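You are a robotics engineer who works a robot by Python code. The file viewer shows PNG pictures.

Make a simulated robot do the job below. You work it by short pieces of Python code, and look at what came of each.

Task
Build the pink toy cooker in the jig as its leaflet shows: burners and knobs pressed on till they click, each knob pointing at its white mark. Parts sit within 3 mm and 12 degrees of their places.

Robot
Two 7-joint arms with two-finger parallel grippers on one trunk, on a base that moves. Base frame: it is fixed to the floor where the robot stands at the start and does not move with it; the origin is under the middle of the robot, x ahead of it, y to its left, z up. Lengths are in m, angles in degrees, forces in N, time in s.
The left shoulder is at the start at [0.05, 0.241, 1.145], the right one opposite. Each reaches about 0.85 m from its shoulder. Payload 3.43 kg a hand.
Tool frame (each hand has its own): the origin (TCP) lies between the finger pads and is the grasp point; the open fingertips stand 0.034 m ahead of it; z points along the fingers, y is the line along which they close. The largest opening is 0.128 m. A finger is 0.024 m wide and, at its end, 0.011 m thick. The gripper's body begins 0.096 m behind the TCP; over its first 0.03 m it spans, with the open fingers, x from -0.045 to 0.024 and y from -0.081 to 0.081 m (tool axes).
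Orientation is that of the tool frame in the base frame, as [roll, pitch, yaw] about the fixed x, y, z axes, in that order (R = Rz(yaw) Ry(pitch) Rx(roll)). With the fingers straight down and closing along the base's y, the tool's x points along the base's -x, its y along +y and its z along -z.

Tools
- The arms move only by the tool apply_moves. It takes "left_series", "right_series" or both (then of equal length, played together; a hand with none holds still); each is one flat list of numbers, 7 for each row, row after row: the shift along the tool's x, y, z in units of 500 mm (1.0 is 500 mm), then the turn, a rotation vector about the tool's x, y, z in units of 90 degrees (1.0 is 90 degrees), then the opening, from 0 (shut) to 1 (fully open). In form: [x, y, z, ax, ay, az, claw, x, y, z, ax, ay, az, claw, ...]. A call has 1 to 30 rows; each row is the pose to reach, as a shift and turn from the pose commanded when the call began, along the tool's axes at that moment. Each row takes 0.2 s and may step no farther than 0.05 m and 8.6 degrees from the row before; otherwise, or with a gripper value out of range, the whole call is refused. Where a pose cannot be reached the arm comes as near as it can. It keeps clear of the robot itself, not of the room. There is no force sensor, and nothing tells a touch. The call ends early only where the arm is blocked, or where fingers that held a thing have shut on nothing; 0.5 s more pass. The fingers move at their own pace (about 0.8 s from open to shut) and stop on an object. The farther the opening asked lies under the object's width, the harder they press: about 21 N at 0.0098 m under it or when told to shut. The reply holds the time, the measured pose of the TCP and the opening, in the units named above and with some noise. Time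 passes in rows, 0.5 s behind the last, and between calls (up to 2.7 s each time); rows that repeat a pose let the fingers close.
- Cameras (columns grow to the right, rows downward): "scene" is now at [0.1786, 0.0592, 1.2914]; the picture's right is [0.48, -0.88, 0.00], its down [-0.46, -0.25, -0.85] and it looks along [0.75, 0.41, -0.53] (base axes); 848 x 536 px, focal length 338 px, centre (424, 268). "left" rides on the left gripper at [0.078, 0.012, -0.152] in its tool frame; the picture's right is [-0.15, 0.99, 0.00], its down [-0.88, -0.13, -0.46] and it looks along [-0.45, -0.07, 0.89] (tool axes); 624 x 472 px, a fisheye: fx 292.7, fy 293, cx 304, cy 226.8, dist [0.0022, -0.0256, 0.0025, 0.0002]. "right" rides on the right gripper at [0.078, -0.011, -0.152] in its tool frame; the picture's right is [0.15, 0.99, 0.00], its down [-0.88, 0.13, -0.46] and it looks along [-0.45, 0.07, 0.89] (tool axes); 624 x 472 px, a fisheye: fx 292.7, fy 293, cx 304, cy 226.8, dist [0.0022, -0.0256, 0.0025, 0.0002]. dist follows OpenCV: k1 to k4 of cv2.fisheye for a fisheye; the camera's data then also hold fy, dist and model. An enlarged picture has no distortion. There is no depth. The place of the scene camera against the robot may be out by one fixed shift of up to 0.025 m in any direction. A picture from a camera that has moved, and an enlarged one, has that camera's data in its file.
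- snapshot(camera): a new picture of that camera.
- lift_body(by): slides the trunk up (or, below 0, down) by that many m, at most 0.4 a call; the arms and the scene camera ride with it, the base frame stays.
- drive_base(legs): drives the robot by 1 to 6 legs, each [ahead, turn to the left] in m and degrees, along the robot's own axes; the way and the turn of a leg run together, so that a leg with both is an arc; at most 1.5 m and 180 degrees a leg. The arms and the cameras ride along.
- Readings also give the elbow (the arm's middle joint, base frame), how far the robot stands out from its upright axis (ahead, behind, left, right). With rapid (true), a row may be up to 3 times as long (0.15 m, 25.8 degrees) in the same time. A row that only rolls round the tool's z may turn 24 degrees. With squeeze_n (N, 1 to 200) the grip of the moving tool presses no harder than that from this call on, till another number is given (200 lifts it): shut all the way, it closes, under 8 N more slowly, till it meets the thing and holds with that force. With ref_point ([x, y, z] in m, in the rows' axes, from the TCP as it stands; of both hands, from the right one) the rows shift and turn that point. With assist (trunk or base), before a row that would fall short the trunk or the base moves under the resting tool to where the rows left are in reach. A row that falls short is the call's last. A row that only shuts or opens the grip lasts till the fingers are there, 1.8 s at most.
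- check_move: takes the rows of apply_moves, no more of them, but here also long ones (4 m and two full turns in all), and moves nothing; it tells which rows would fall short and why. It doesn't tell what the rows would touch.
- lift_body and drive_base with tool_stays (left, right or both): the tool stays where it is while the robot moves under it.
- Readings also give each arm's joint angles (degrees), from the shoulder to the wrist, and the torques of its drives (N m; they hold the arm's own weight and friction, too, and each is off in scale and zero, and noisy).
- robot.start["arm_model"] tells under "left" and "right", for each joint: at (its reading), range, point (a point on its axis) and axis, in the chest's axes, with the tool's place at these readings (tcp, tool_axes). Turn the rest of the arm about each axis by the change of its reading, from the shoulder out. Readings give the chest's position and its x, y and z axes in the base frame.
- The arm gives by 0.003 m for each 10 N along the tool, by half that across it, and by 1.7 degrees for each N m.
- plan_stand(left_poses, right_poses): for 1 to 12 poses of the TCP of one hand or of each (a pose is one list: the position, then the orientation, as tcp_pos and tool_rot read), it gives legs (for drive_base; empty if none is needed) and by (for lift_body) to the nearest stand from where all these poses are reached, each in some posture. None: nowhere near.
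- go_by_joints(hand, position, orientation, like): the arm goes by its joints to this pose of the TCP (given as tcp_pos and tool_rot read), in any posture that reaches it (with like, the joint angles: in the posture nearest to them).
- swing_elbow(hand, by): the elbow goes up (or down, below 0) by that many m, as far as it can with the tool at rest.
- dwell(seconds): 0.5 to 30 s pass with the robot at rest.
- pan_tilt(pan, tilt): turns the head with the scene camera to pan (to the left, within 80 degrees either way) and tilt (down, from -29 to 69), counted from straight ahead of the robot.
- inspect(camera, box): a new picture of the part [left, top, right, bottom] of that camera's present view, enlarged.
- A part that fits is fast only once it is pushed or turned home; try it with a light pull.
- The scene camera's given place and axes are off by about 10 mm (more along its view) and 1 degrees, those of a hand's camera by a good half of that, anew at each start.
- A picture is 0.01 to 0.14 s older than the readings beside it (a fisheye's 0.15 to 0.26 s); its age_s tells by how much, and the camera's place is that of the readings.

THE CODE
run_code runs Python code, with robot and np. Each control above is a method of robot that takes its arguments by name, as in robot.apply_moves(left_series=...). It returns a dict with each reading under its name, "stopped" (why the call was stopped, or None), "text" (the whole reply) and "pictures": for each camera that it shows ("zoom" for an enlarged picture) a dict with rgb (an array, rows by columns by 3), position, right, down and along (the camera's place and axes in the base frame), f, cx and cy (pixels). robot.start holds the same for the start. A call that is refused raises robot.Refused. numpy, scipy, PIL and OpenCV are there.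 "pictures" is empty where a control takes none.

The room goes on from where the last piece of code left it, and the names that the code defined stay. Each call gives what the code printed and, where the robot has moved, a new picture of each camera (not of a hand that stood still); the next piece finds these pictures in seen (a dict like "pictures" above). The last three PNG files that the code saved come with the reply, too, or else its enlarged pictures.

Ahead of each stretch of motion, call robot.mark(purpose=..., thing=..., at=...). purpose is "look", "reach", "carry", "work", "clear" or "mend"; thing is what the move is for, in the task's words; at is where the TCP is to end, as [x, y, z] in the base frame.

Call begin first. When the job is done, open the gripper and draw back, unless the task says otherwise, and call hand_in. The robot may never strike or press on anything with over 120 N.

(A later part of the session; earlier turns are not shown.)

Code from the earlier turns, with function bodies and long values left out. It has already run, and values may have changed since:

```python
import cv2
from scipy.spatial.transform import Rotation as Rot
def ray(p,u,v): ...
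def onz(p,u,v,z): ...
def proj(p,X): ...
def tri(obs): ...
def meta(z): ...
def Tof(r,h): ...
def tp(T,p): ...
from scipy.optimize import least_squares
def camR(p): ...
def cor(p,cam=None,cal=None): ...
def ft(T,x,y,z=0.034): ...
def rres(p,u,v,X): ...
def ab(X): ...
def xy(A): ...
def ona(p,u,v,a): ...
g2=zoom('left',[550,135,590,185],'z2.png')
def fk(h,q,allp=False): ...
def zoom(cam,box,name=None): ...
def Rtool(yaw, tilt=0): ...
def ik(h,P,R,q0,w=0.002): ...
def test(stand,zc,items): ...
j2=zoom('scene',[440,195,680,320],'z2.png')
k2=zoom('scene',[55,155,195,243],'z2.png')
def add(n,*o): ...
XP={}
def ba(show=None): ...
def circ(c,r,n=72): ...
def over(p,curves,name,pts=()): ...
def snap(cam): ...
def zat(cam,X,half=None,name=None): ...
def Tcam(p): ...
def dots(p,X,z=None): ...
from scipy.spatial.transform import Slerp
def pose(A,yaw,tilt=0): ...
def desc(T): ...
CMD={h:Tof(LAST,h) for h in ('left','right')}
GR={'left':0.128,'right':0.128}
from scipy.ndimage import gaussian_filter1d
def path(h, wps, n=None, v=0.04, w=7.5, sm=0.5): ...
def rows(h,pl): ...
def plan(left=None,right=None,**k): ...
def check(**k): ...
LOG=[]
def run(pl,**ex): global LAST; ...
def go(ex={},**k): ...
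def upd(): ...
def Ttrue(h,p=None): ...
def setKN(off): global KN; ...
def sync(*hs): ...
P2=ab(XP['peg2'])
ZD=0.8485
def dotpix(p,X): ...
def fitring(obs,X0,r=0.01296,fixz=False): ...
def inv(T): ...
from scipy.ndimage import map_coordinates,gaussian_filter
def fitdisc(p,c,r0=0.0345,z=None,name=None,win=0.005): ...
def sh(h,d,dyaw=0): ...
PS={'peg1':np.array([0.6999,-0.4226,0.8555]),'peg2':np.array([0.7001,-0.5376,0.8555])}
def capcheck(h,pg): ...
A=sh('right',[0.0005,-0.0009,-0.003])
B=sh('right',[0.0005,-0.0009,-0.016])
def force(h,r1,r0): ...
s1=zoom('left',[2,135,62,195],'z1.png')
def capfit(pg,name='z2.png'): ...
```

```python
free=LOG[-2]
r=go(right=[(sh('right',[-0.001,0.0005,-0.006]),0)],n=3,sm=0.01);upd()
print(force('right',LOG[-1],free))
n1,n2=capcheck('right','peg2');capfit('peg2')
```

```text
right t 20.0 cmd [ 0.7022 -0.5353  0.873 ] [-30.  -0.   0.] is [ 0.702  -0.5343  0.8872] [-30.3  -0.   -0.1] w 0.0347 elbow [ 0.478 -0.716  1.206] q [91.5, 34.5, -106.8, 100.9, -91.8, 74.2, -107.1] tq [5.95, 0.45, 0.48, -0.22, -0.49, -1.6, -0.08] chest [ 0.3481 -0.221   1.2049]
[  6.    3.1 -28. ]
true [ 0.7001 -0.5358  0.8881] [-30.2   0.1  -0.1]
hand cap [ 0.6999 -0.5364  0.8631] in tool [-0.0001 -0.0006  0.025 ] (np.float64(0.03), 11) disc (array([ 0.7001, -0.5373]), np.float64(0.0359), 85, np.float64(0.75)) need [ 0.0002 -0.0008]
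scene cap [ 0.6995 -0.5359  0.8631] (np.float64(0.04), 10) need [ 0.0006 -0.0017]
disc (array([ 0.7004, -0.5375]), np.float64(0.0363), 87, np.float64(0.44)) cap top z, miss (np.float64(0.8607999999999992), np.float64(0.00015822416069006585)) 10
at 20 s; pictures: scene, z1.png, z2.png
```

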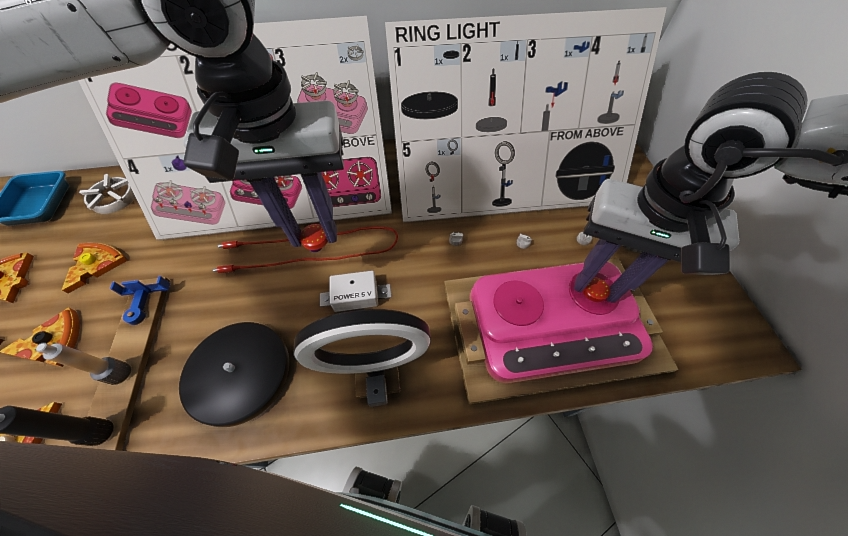

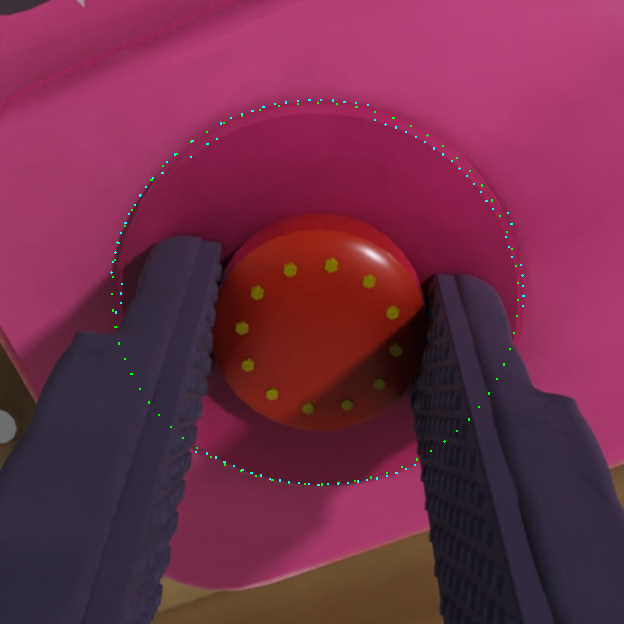

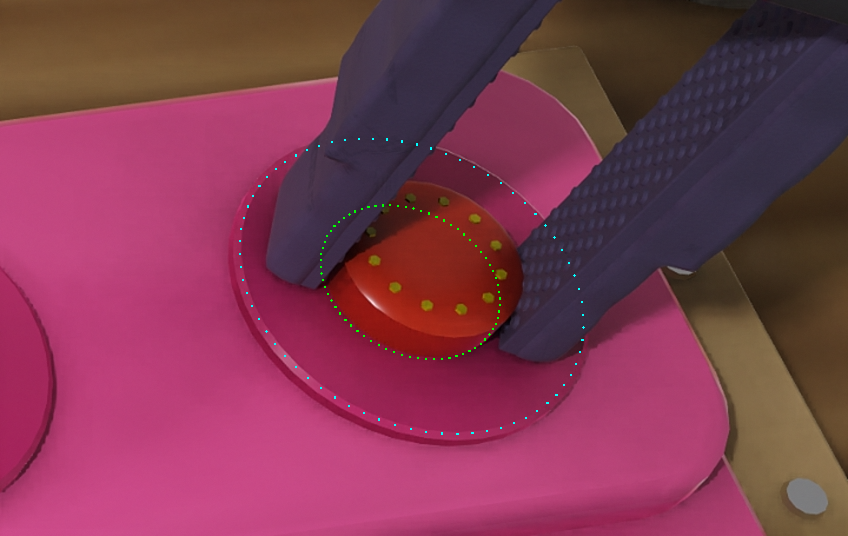

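```python
T=CMD['right'].copy();T[:3,3]=xy([0.7012,-0.5356,0.8912])
r=go(right=[(T,0)],n=4,sm=0.01);upd()
print(force('right',LOG[-1],free))
n1,n2=capcheck('right','peg2');capfit('peg2')
```

```text
right t 21.2 cmd [ 0.7012 -0.5356  0.8912] [-30.  -0.   0.] is [ 0.7014 -0.5342  0.8926] [-30.2  -0.2  -0.2] w 0.0347 elbow [ 0.475 -0.717  1.21 ] q [92.1, 34.9, -106.5, 101.7, -91.3, 74.9, -106.8] tq [18.47, 1.61, 5.81, 0.71, 0.61, 0.51, -0.13] chest [ 0.3492 -0.2219  1.2048]
[-3.6 -0.2  2.5]
true [ 0.701  -0.5351  0.8921] [-30.3  -0.1  -0.1]
hand cap [ 0.7007 -0.5358  0.8669] in tool [-0.0002 -0.0006  0.0252] (np.float64(0.02), 11) disc (array([ 0.7018, -0.5362]), np.float64(0.0352), 84, np.float64(0.78)) need [ 0.0011 -0.0004]
scene cap [ 0.6995 -0.5371  0.8669] (np.float64(0.04), 10) need [ 0.0006 -0.0005]
disc (array([ 0.7003, -0.5377]), np.float64(0.0363), 88, np.float64(0.33)) cap top z, miss (np.float64(0.8657999999999987), np.float64(0.0003412892727481529)) 5
at 21 s; pictures: scene, right, z1.png, z2.png
```

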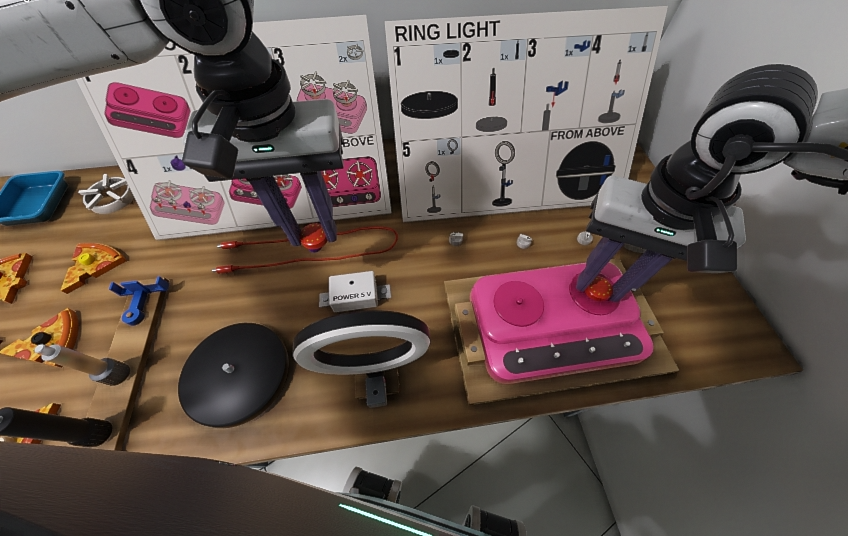

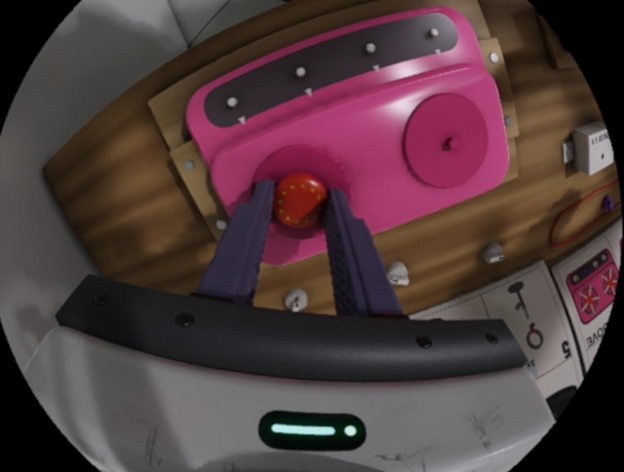

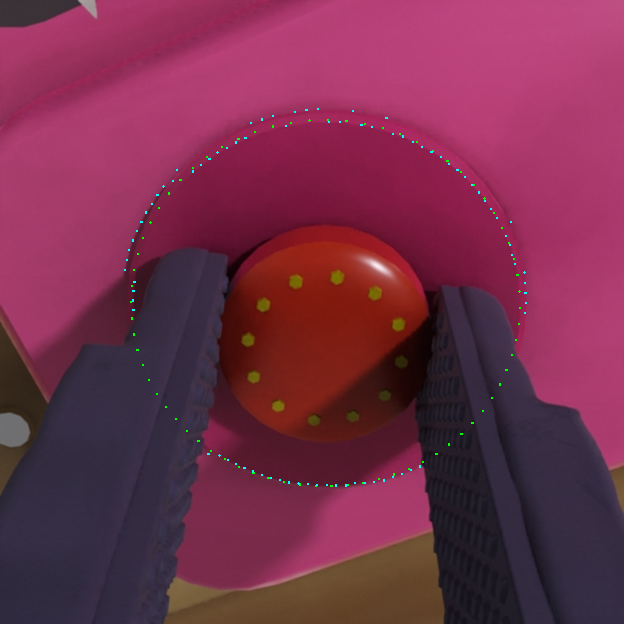

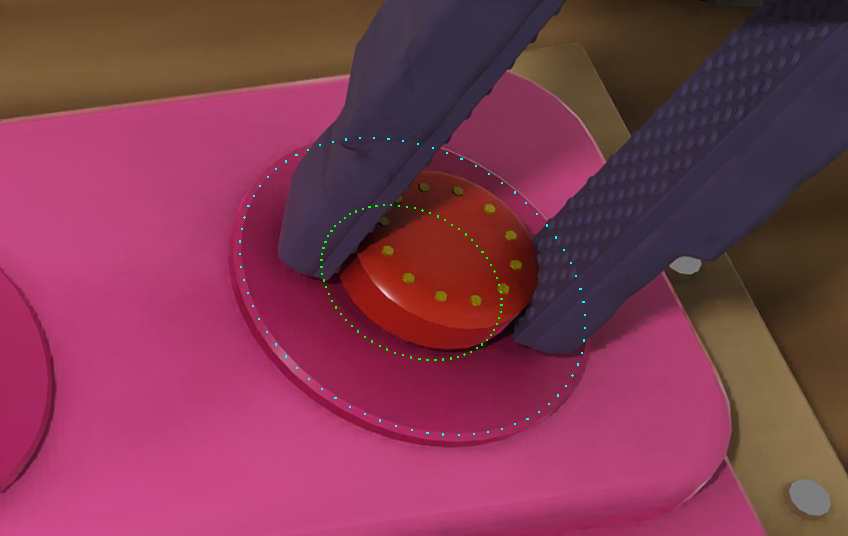

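```python
s1=zoom('scene',[195,40,365,150],'z1.png')
s2=zoom('scene',[270,205,360,265],'z2.png')
s3=zoom('left',[2,135,62,195],'z3.png')
```

```text
at 21 s; pictures: z1.png, z2.png, z3.png
```

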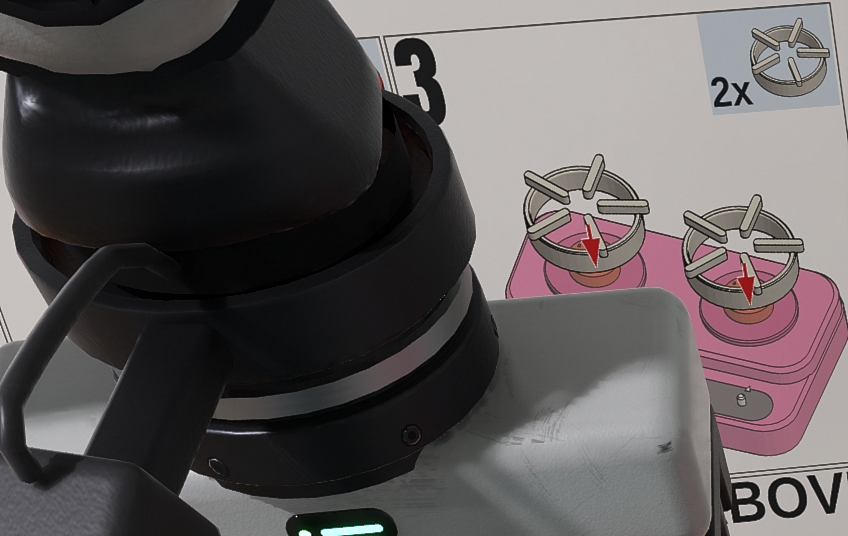

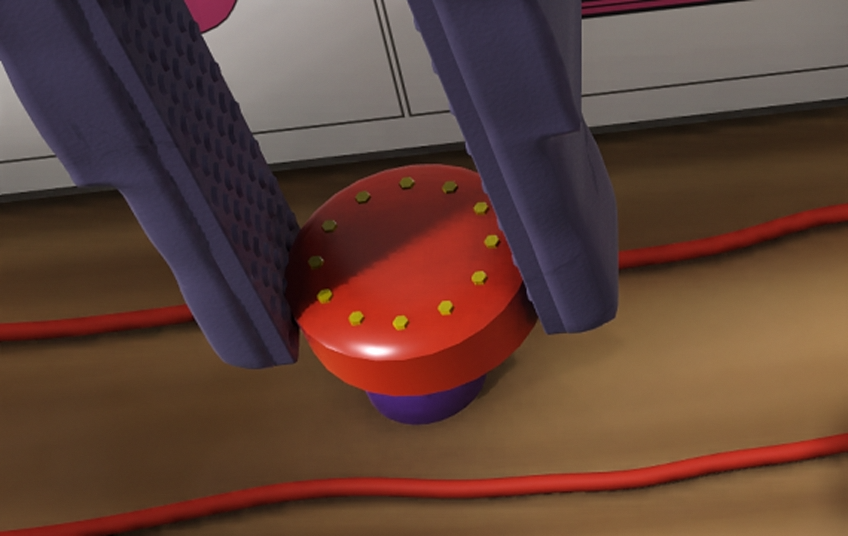

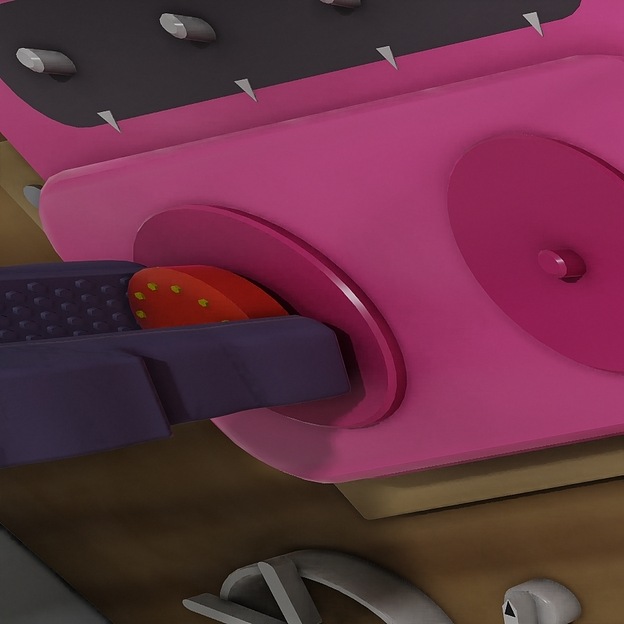

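```python
import os,glob
fs=sorted(glob.glob('*.png'));print(os.getcwd(),fs[-40:])
```

```text
/workdir/runs/start0 ['z1.png', 'z2.png', 'z3.png']
at 21 s; pictures: none, as the robot has not moved
```

```python
def at(h,A):
    T=CMD[h].copy();T[:3,3]=xy(A);return T
robot.mark(purpose='work',thing='right red burner',at=xy([0.7015,-0.5358,0.887]).tolist())
zs=[0.897,0.900,0.896,0.891,0.886,0.881,0.877,0.875]
r=run({'right':[(at('right',[0.7018,-0.536,z]),0) for z in zs]});upd()
print(force('right',LOG[-1],free))
n1,n2=capcheck('right','peg2');capfit('peg2')
s3=zoom('left',[4,150,34,180],'z3.png');s2=zat('scene',xy(PS['peg2']),36,'z2.png');print(meta(s3))
```

```text
right t 22.9 cmd [ 0.7018 -0.536   0.875 ] [-30.  -0.   0.] is [ 0.7006 -0.5362  0.8877] [-30.3  -0.    0.1] w 0.0347 elbow [ 0.479 -0.715  1.21 ] q [91.9, 34.4, -107.6, 100.9, -91.5, 73.6, -107.1] tq [7.31, 0.74, 0.71, -0.82, -0.69, -0.78, -0.17] chest [ 0.349  -0.2207  1.2055]
[  4.2   0.2 -24.2]
true [ 0.7006 -0.5349  0.8876] [-30.3  -0.    0. ]
hand cap [ 0.7005 -0.5354  0.8623] in tool [-0.0001 -0.0006  0.0253] (np.float64(0.07), 12) disc (array([ 0.7004, -0.5357]), np.float64(0.036), 86, np.float64(0.8)) need [-0.     -0.0003]
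scene cap [ 0.6995 -0.5366  0.8623] (np.float64(0.04), 10) need [ 0.0006 -0.001 ]
disc (array([ 0.7001, -0.5376]), np.float64(0.0363), 86, np.float64(0.5)) cap top z, miss (np.float64(0.8607999999999992), np.float64(7.744311831044114e-05)) 10
{'position': array([0.5969, 0.4266, 1.1128]), 'right': array([-0.614 ,  0.7893, -0.0024]), 'down': array([0.7003, 0.5462, 0.4597]), 'along': array([ 0.3642,  0.2805, -0.8881]), 'f': 1329.9, 'cx': 2465.4, 'cy': 786.6, 'age_s': 0.186, 'rgb': (624, 624, 3), 'cam': 'left', 'head': 22.5}
at 23 s; pictures: scene, right, z1.png, z3.png, z2.png
```

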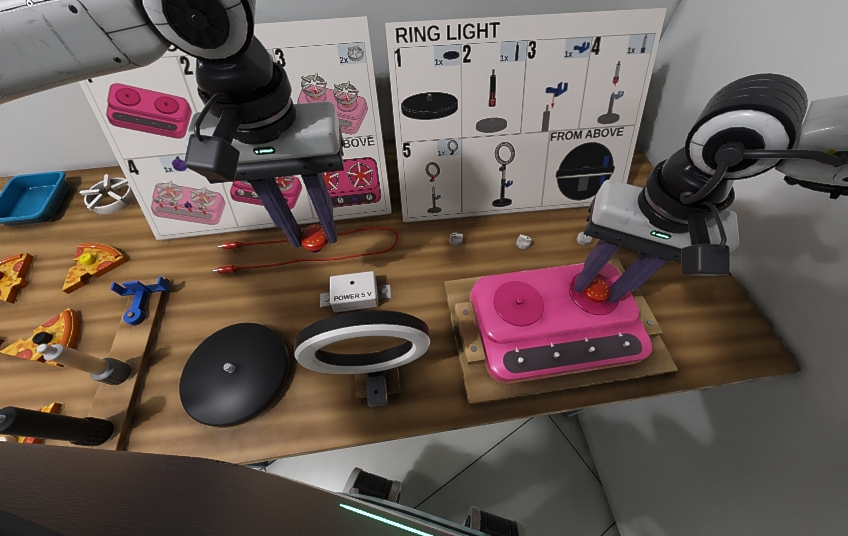

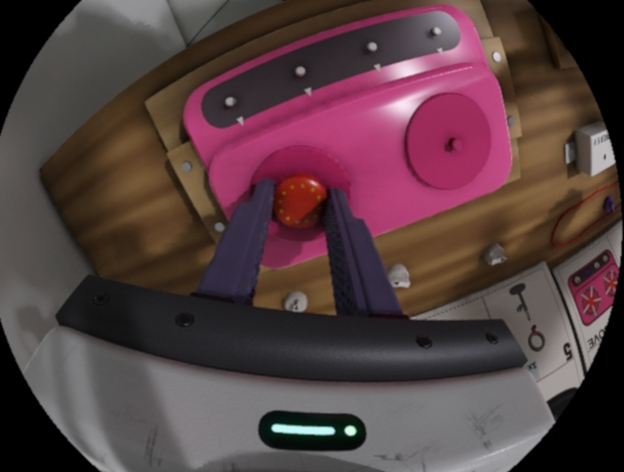

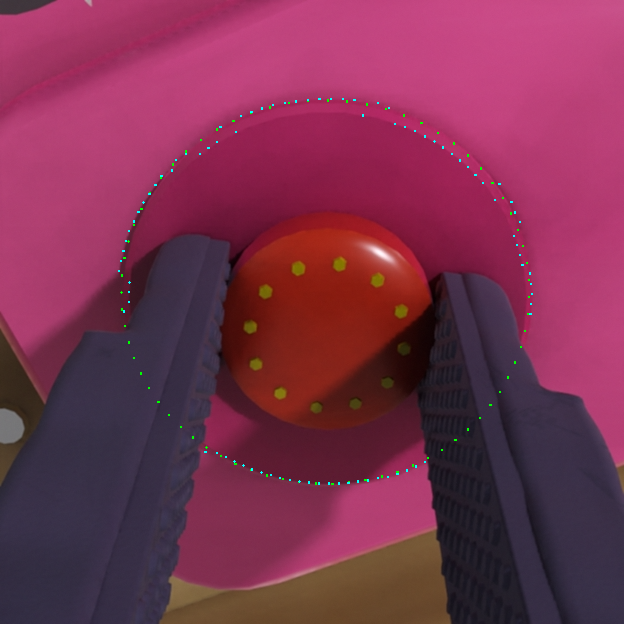

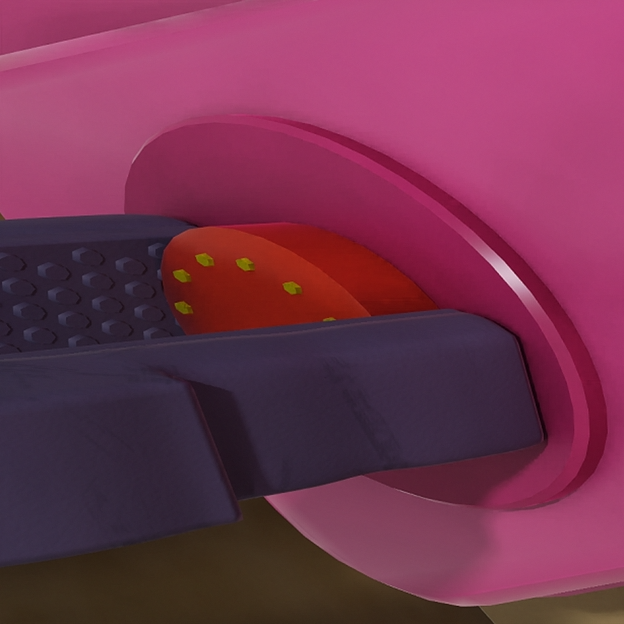

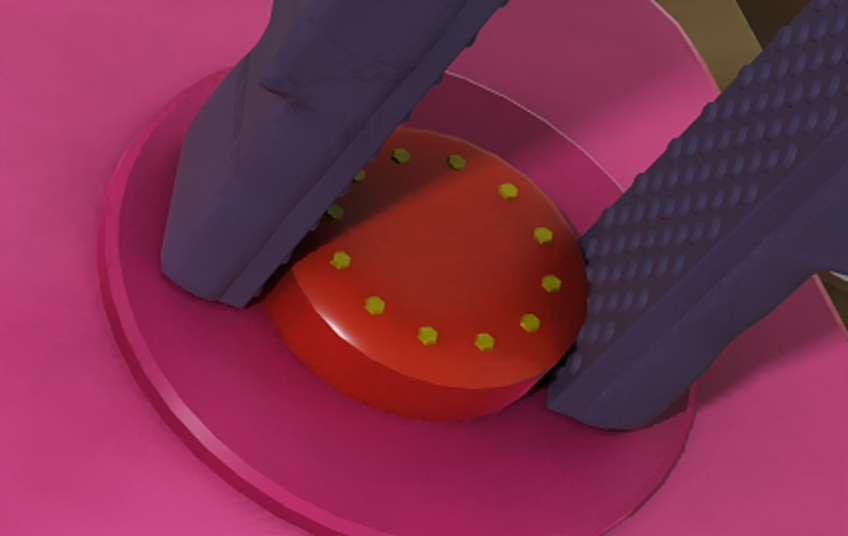

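```python
def refine(p,pts,c,z,win=0.0012):
    q=cor(p);im=gaussian_filter(p['rgb'].astype(float),(0.8,0.8,0));out=[]
    for u,v in pts:
        X=ab(onz(q,u,v,z));d=X-np.r_[c[:2],z];d/=np.linalg.norm(d)
        uv=proj(q,xy(X+np.arange(-win,win,0.00005)[:,None]*d));col=np.stack([map_coordinates(im[...,k],[uv[:,1],uv[:,0]],order=1) for k in range(3)],1)
        out.append(uv[np.argmax(np.linalg.norm(gaussian_filter1d(col,3,axis=0,order=1),axis=1))])
    return out
def fitc(p,pts,z,r=None):
    E=np.array([ab(onz(cor(p),u,v,z))[:2] for u,v in pts])
    s=least_squares(lambda x:(np.linalg.norm(E-x[:2],axis=1)-(r or x[2]))*1000,[*E.mean(0),0.03],x_scale=0.001);return s.x,s.fun.round(1)
for p,dp,cp in ((s3,[(200,123),(260,128),(330,153),(400,194),(470,252),(520,310),(560,380),(574,430),(560,480),(127,185),(150,143),(420,494),(470,506)],[(300,226),(340,238),(380,262),(410,285),(433,307)]),
  (s2,[(135,170),(119,240),(130,305),(170,385),(230,452),(300,505),(500,95),(570,138),(610,178)],[(275,328),(310,370),(360,403),(420,420),(470,417)])):
    x,_=fitc(p,dp,ZD);dp=refine(p,dp,x,ZD,0.0008);x,e=fitc(p,dp,ZD);print(x,e)
    cp=refine(p,cp,x,ZD)
    for dz in (0,0.0005,0.001,0.0015,0.002): print(dz,[round(1000*np.linalg.norm(ab(onz(cor(p),u,v,ZD+dz))[:2]-x[:2]),1) for u,v in cp])
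```

```text
[ 0.7006 -0.5407  0.0345] [ 0.2  0.5  0.6  0.3 -0.9 -1.1 -0.1  0.8  0.6 -0.4 -0.1 -0.4  0. ]
0 [np.float64(18.4), np.float64(18.6), np.float64(18.6), np.float64(18.7), np.float64(18.8)]
0.0005 [np.float64(18.5), np.float64(19.0), np.float64(19.1), np.float64(19.4), np.float64(19.6)]
0.001 [np.float64(18.8), np.float64(19.5), np.float64(19.7), np.float64(20.1), np.float64(20.3)]
0.0015 [np.float64(19.0), np.float64(19.9), np.float64(20.3), np.float64(20.8), np.float64(21.0)]
0.002 [np.float64(19.3), np.float64(20.4), np.float64(21.0), np.float64(21.5), np.float64(21.7)]
[ 0.7005 -0.5381  0.0345] [ 0.   0.   0.  -0.1 -0.1  0.2  0.  -0.1  0. ]
0 [np.float64(17.9), np.float64(17.9), np.float64(17.9), np.float64(17.9), np.float64(18.0)]
0.0005 [np.float64(18.2), np.float64(18.3), np.float64(18.2), np.float64(18.2), np.float64(18.2)]
0.001 [np.float64(18.5), np.float64(18.6), np.float64(18.6), np.float64(18.5), np.float64(18.3)]
0.0015 [np.float64(18.9), np.float64(19.0), np.float64(18.9), np.float64(18.7), np.float64(18.5)]
0.002 [np.float64(19.2), np.float64(19.4), np.float64(19.3), np.float64(19.0), np.float64(18.7)]
at 23 s; pictures: none, as the robot has not moved
```

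```python
r=run({'right':[(at('right',[0.7015,-0.5358,z]),0) for z in (0.880,0.884,0.8868,0.8884)]});upd()
print(force('right',LOG[-1],free))
n1,n2=capcheck('right','peg2');capfit('peg2')
```

```text
right t 23.9 cmd [ 0.7015 -0.5358  0.8884] [-30.  -0.   0.] is [ 0.7006 -0.5363  0.8877] [-30.2  -0.1  -0.1] w 0.0347 elbow [ 0.477 -0.716  1.208] q [92.1, 34.6, -107.5, 101.5, -91.5, 73.7, -106.8] tq [20.45, 2.39, 6.29, 0.47, 0.25, 1.19, -0.16] chest [ 0.3499 -0.2217  1.2057]
[-4.8 -3.   7.1]
true [ 0.7015 -0.5346  0.8876] [-30.2  -0.1   0.1]
hand cap [ 0.7014 -0.5348  0.8624] in tool [-0.     -0.0003  0.0252] (np.float64(0.02), 11) disc (array([ 0.7013, -0.5351]), np.float64(0.036), 85, np.float64(0.79)) need [-0.     -0.0003]
scene cap [ 0.6997 -0.5366  0.8624] (np.float64(0.03), 10) need [ 0.0004 -0.001 ]
disc (array([ 0.7003, -0.5377]), np.float64(0.0363), 87, np.float64(0.48)) cap top z, miss (np.float64(0.8607999999999992), np.float64(0.0001172773134841241)) 10
at 24 s; pictures: scene, z1.png, z2.png
```

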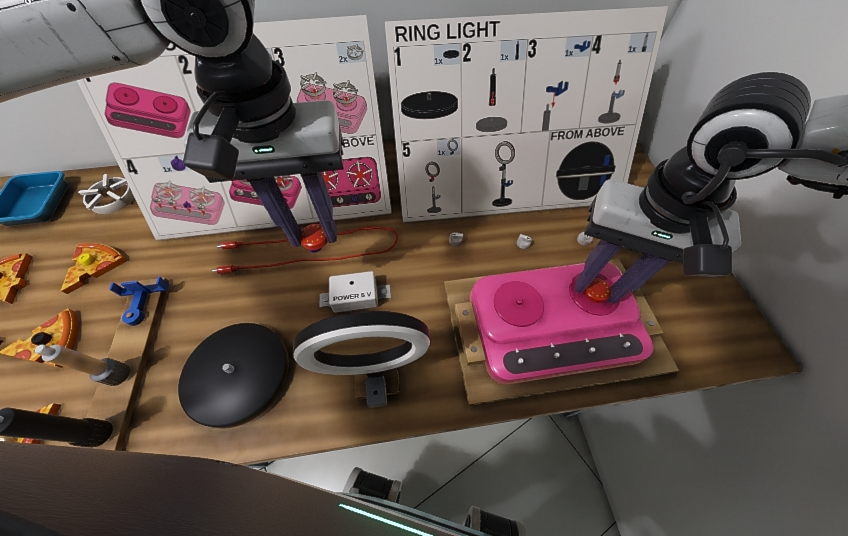

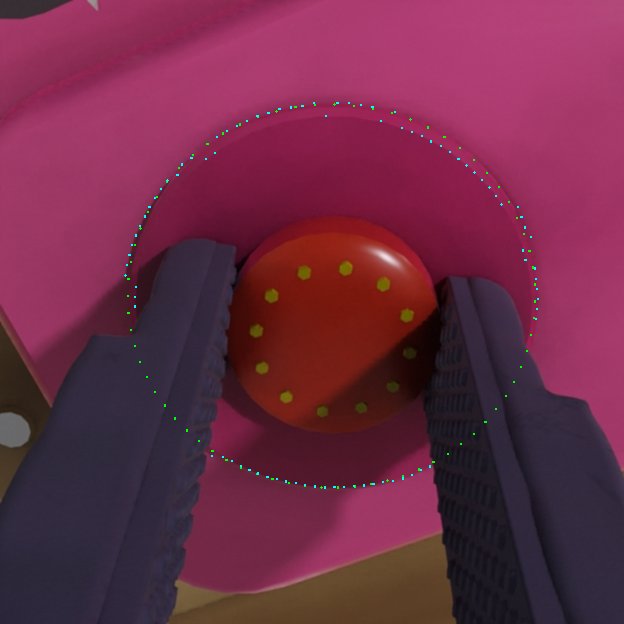

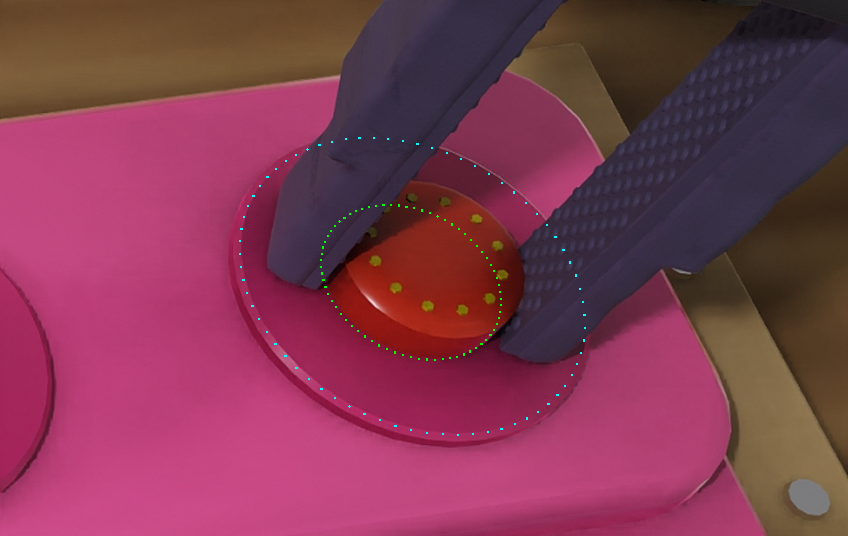

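```python
tips=np.array([ab(XP['g'+n]) for n in 'ABCDE']);GL=tips.mean(0);d=tips-GL
phL=np.degrees(np.angle(np.exp(5j*np.arctan2(d[:,1],d[:,0])).mean()))/5;print(GL,phL,np.linalg.norm(d,axis=1))
tips=np.array([ab(onz(cor(j2),u,v,0.821)) for u,v in [(656,94.5),(767,115.5),(811,199),(716,232),(623,162.5)]]);GRt=tips.mean(0);d=tips-GRt
phR=np.degrees(np.angle(np.exp(5j*np.arctan2(d[:,1],d[:,0])).mean()))/5;print(GRt,phR,np.linalg.norm(d,axis=1))
def grate_curves(G,ph,ro=0.0405,H=0.025,hr=0.017):
    sp=np.vstack([xy(G+np.outer(np.linspace(0.012,0.046,8),[np.cos(t),np.sin(t),0])) for t in np.radians(ph+72*np.arange(5))])
    return [circ(G-[0,0,H],ro),circ(G-[0,0,H-hr],ro),sp]
def crop(p,X,half=130,k=3):
    u,v=proj(cor(p),X);u0,v0=int(max(0,u-half)),int(max(0,v-half*0.8));a=p['rgb'][v0:v0+int(1.6*half),u0:u0+2*half]
    return dict(p,rgb=cv2.resize(a,None,fx=k,fy=k,interpolation=cv2.INTER_CUBIC),f=p['f']*k,cx=(p['cx']-u0+0.5)*k-0.5,cy=(p['cy']-v0+0.5)*k-0.5)
over(crop(j2,xy(GRt)),grate_curves(GRt,phR),'z1.png');over(k2,grate_curves(GL,phL),'z2.png');over(g2,grate_curves(GL,phL),'z3.png')
```

```text
[1.0581 0.2808 0.8191] 16.730802918779418 [0.0457 0.0479 0.046  0.0457 0.047 ]
[ 0.8222 -0.6886  0.821 ] 11.827155598492208 [0.045  0.0458 0.0458 0.046  0.0456]
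at 24 s; pictures: z1.png, z2.png, z3.png
```

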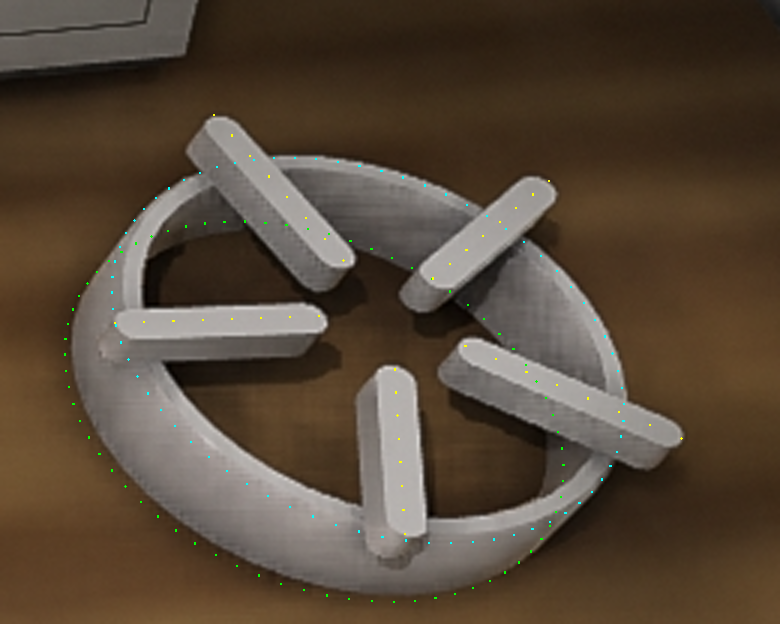

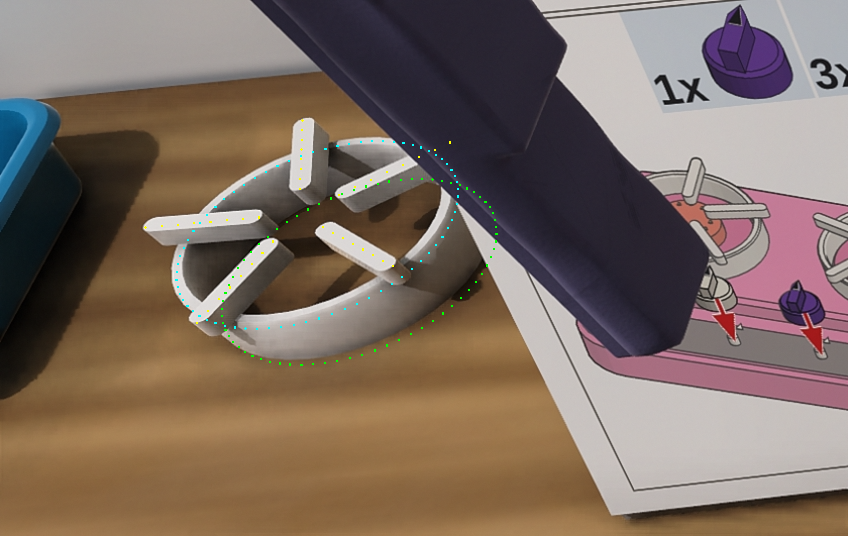

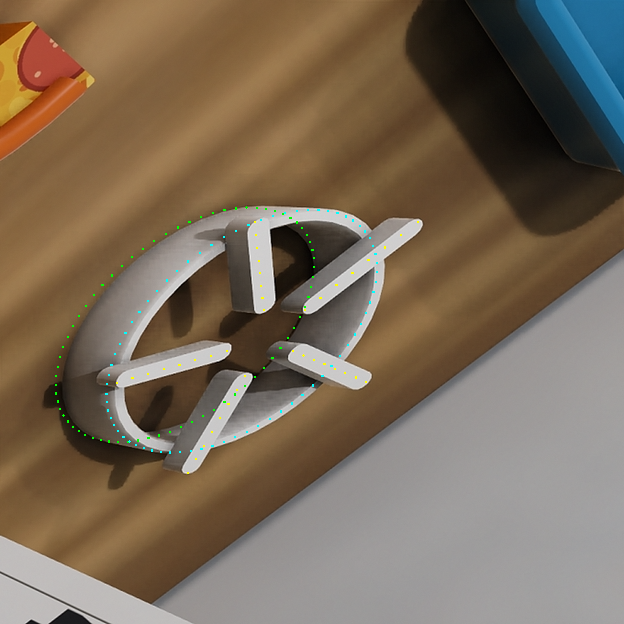

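```python
def path(h,wps,n=None,v=0.04,w=7.2,sm=0.5,settle=True):
    Ts=[CMD[h]]+[x[0] for x in wps];gs=[GR[h]]+[x[1] for x in wps]
    L=[max(np.linalg.norm(b[:3,3]-a[:3,3])/v,np.degrees(Rot.from_matrix(b[:3,:3]@a[:3,:3].T).magnitude())/w,0.05) for a,b in zip(Ts,Ts[1:])]
    s=np.concatenate([[0],np.cumsum(L)]);N=600;ss=np.linspace(0,s[-1],N)
    P=np.stack([np.interp(ss,s,[T[i,3] for T in Ts]) for i in range(3)],1);G=np.interp(ss,s,gs)
    Q=Slerp(s,Rot.from_matrix([T[:3,:3] for T in Ts]))(ss).as_quat()
    for i in range(1,N):
        if Q[i]@Q[i-1]<0: Q[i]*=-1
    D=np.hstack([P,Q]);E=np.vstack([2*D[0]-D[:0:-1],D,2*D[-1]-D[-2::-1]])
    D=gaussian_filter1d(E,min(sm/s[-1]*N,100),axis=0)[N-1:2*N-1]
    n=n or max(3,int(np.ceil(s[-1]+1.9)))
    wt=np.ones(n)
    if n>3: wt[0]=0.55;wt[-2]=0.5;wt[-1]=0.08
    elif n==3: wt[:]=[1,0.8,0.1]
    u=np.cumsum(wt)/wt.sum()*s[-1];out=[]
    for x in u:
        d=np.array([np.interp(x,ss,D[:,i]) for i in range(7)]);T=np.eye(4);T[:3,3]=d[:3];T[:3,:3]=Rot.from_quat(d[3:]).as_matrix();out.append((T,float(np.interp(x,ss,G))))
    out[-1]=(Ts[-1],gs[-1]);return out
def fwd(yaw): return np.array([np.cos(np.radians(yaw)),np.sin(np.radians(yaw))])
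ZT=0.796
yR=phR-36;GRg=GRt[:2]+0.0045*fwd(yR)
robot.mark(purpose='clear',thing='right red burner',at=xy([0.7015,-0.5358,0.93]).tolist())
r=run({'right':[(CMD['right'],0.056)]})
WR=[(pose([0.703,-0.538,0.935],-30),0.07),(pose([0.79,-0.66,0.93],-26),0.105),(pose([*GRg,0.878],yR),0.105)]
WL=[(pose([0.775,-0.33,0.955],0),0),(pose([0.706,-0.415,0.925],0),0),(pose([0.7003,-0.4226,0.900],0),0)]
check(left=WL,right=WR)
robot.mark(purpose='carry',thing='left red burner',at=xy([0.70,-0.4226,0.889]).tolist())
r=go(left=WL,right=WR);upd()
n1,n2=capcheck('left','peg1');capfit('peg2','z3.png')
```

```text
right t 24.7 cmd [ 0.7015 -0.5358  0.8884] [-30.  -0.   0.] is [ 0.6993 -0.5363  0.8905] [-30.2  -0.1  -0.1] w 0.0556 elbow [ 0.474 -0.719  1.211] q [92.2, 34.9, -107.4, 101.7, -91.4, 73.9, -106.9] tq [19.32, 1.03, 6.14, -0.21, 0.15, 0.06, -0.19] chest [ 0.3493 -0.2218  1.206 ]
[10, 10] every row is in reach
left t 27.1 cmd [ 0.7003 -0.4226  0.9   ] [ 0. -0.  0.] is [ 0.7005 -0.4232  0.9008] [-0.2  0.1 -0.2] w 0.0347 elbow [ 0.772 -0.13   1.118] q [73.8, 5.7, -84.2, 90.8, 73.7, -94.1, 107.3] tq [12.29, -1.2, 6.73, 2.11, 0.03, 0.1, 0.04] chest [ 0.3506 -0.2243  1.2039]
right t 27.1 cmd [ 0.8263 -0.6904  0.878 ] [-24.2  -0.    0. ] is [ 0.8253 -0.6893  0.878 ] [-24.2  -0.4  -0.2] w 0.1045 elbow [ 0.534 -0.663  1.176] q [85.4, 20.4, -101.9, 43.2, -82.9, 78.1, -157.1] tq [24.57, 1.89, 4.11, -0.51, -0.07, -0.11, -0.15] chest [ 0.3506 -0.2243  1.2039]
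true [ 0.6997 -0.425   0.9008] [-0.2  0.1 -0.3]
hand cap [ 0.6993 -0.426   0.8756] in tool [ 0.0004 -0.0008  0.0252] (np.float64(0.06), 11) disc (array([ 0.7   , -0.4227]), np.float64(0.0364), 75, np.float64(0.23)) need [0.0007 0.0032]
scene cap [ 0.6978 -0.425   0.8756] (np.float64(0.07), 8) need [0.0021 0.0024]
disc (array([ 0.7001, -0.5376]), np.float64(0.0363), 88, np.float64(0.35)) cap top z, miss (np.float64(0.8621999999999991), np.float64(7.995311321866652e-05)) 5
at 27 s; pictures: scene, right, left, z2.png, z1.png, z3.png
```

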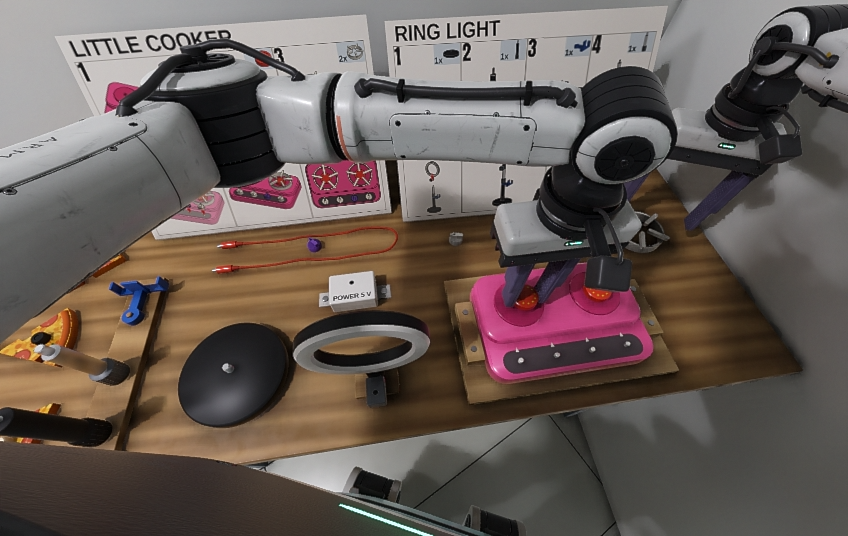

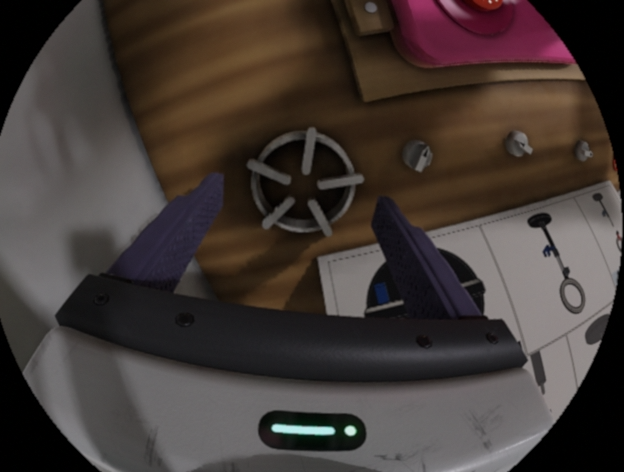

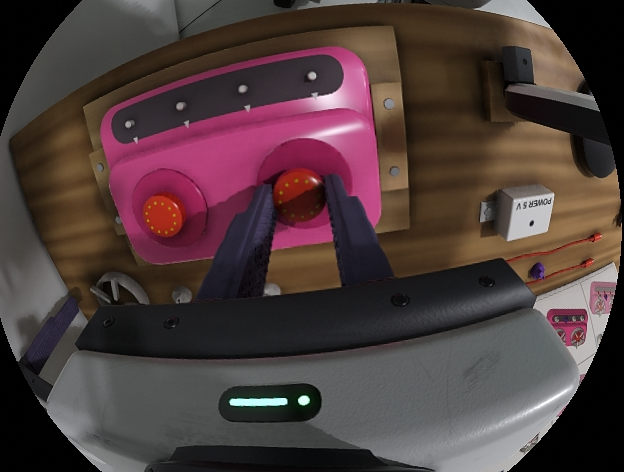

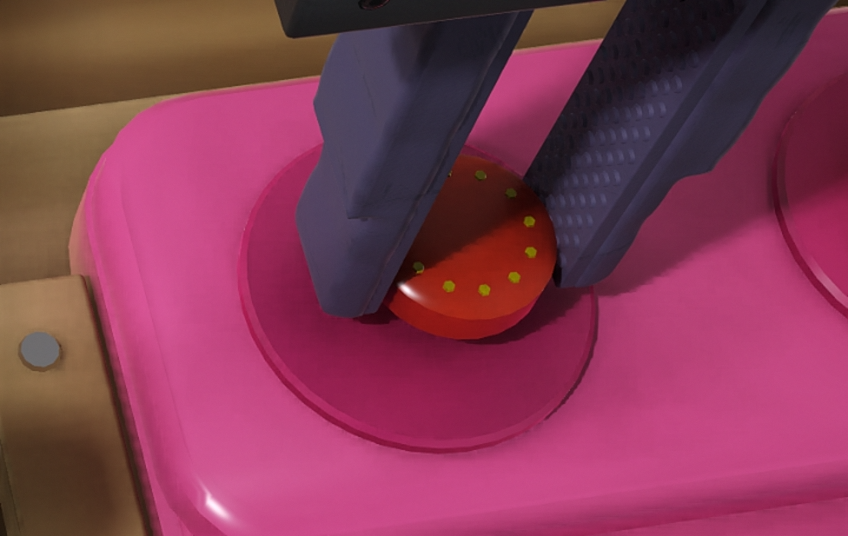

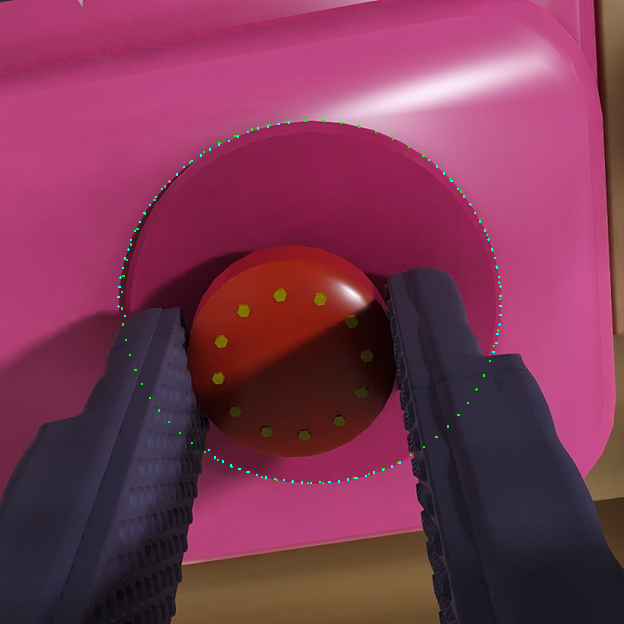

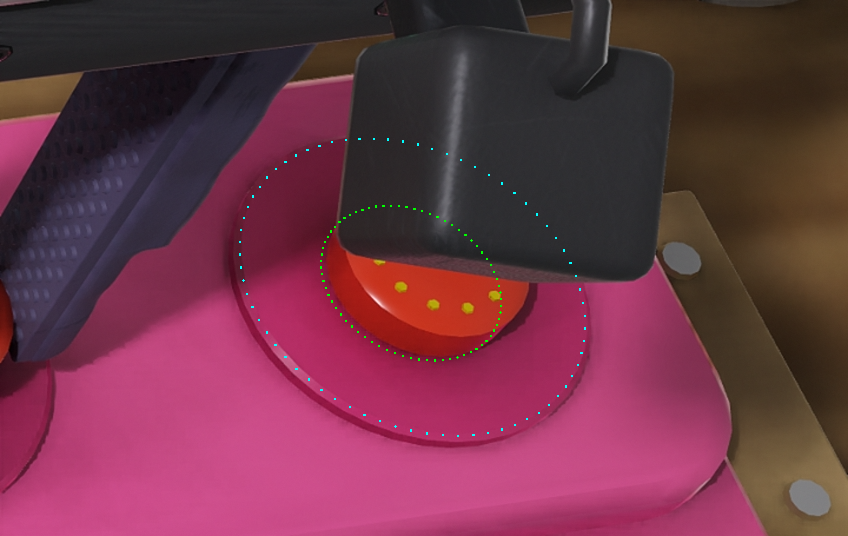

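```python
def capheight(cam,pg,name,half=None):
    p=zat(cam,XP[pg],half or (60 if cam=='scene' else 70));d=fitdisc(p,PS[pg],z=ZD-0.0018);X=xy([*d[0],0.8615]);px=dotpix(p,X)
    best=min(((np.linalg.norm(ab(fitring([(p,px)],np.r_[X[:2],z],fixz=True)[0])[:2]-d[0]),z) for z in np.arange(0.856,0.870,0.0002)))
    over(p,[circ([*d[0],ZD],0.018),circ([*d[0],ZD],0.0345)],name);print(cam,pg,'disc',d,'gap mm',round((best[1]-0.8608)*1000,1),'miss',round(best[0]*1000,2),len(px))
capheight('left','peg2','z1.png')
s2=zoom('right',[430,0,540,70],'z2.png')
s3=zoom('right',[235,110,450,250],'z3.png')
```

```text
left peg2 disc (array([ 0.7012, -0.5388]), np.float64(0.0368), 120, np.float64(0.4)) gap mm 1.4 miss 0.28 12
at 27 s; pictures: z1.png, z2.png, z3.png
```

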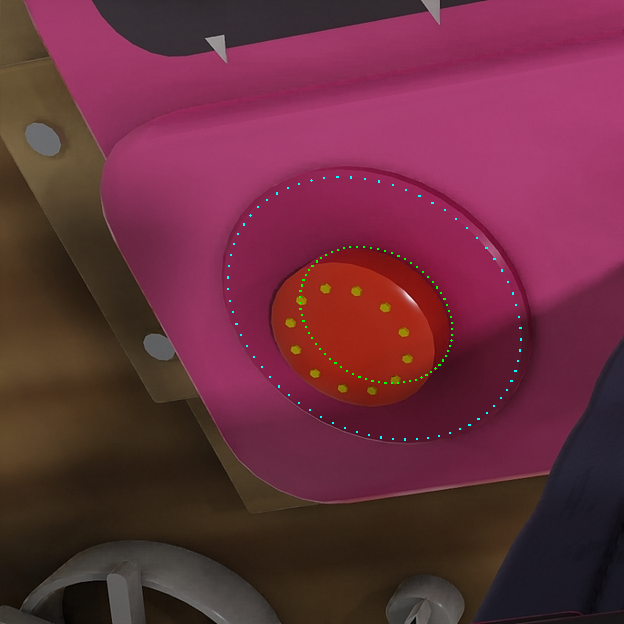

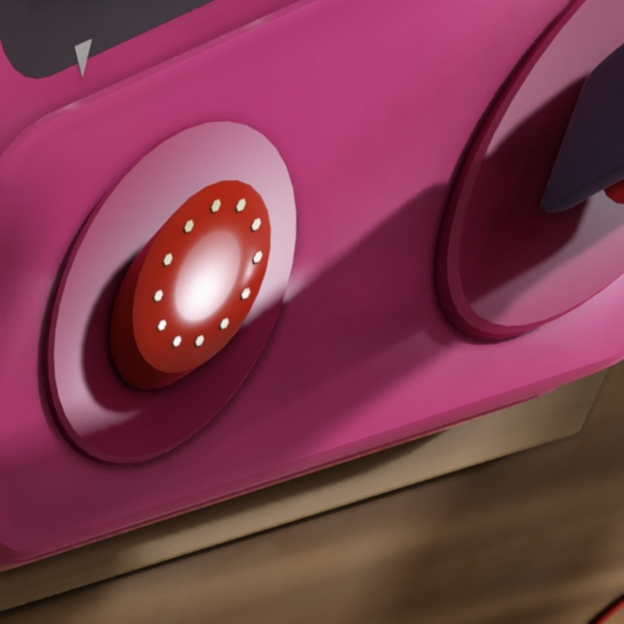

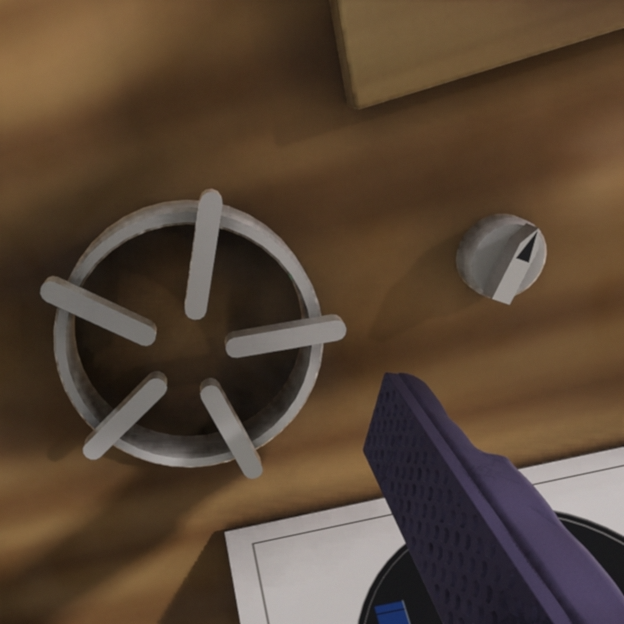

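```python
sGR=s3
r=go(left=[(sh('left',[0.0014,0.0028,-0.0045]),0)],n=2);upd();freeL=LOG[-1]
n1,n2=capcheck('left','peg1')
```

```text
left t 27.7 cmd [ 0.7017 -0.4198  0.8955] [ 0. -0.  0.] is [ 0.7012 -0.4204  0.8944] [-0.2  0.1 -0.2] w 0.0347 elbow [ 0.771 -0.127  1.119] q [73.3, 6.4, -84.5, 91.3, 73.3, -93.7, 107.2] tq [12.19, -1.25, 6.75, 2.14, -0.02, 0.08, 0.05] chest [ 0.3507 -0.2244  1.2039]
true [ 0.7013 -0.4201  0.8943] [-0.2  0.2 -0.1]
hand cap [ 0.7009 -0.4209  0.8694] in tool [ 0.0005 -0.0008  0.0249] (np.float64(0.05), 11) disc (array([ 0.7006, -0.4202]), np.float64(0.036), 74, np.float64(0.24)) need [-0.0002  0.0008]
scene cap [ 0.6995 -0.423   0.8694] (np.float64(0.05), 8) need [0.0004 0.0004]
at 28 s; pictures: scene, left, z2.png, z1.png
```

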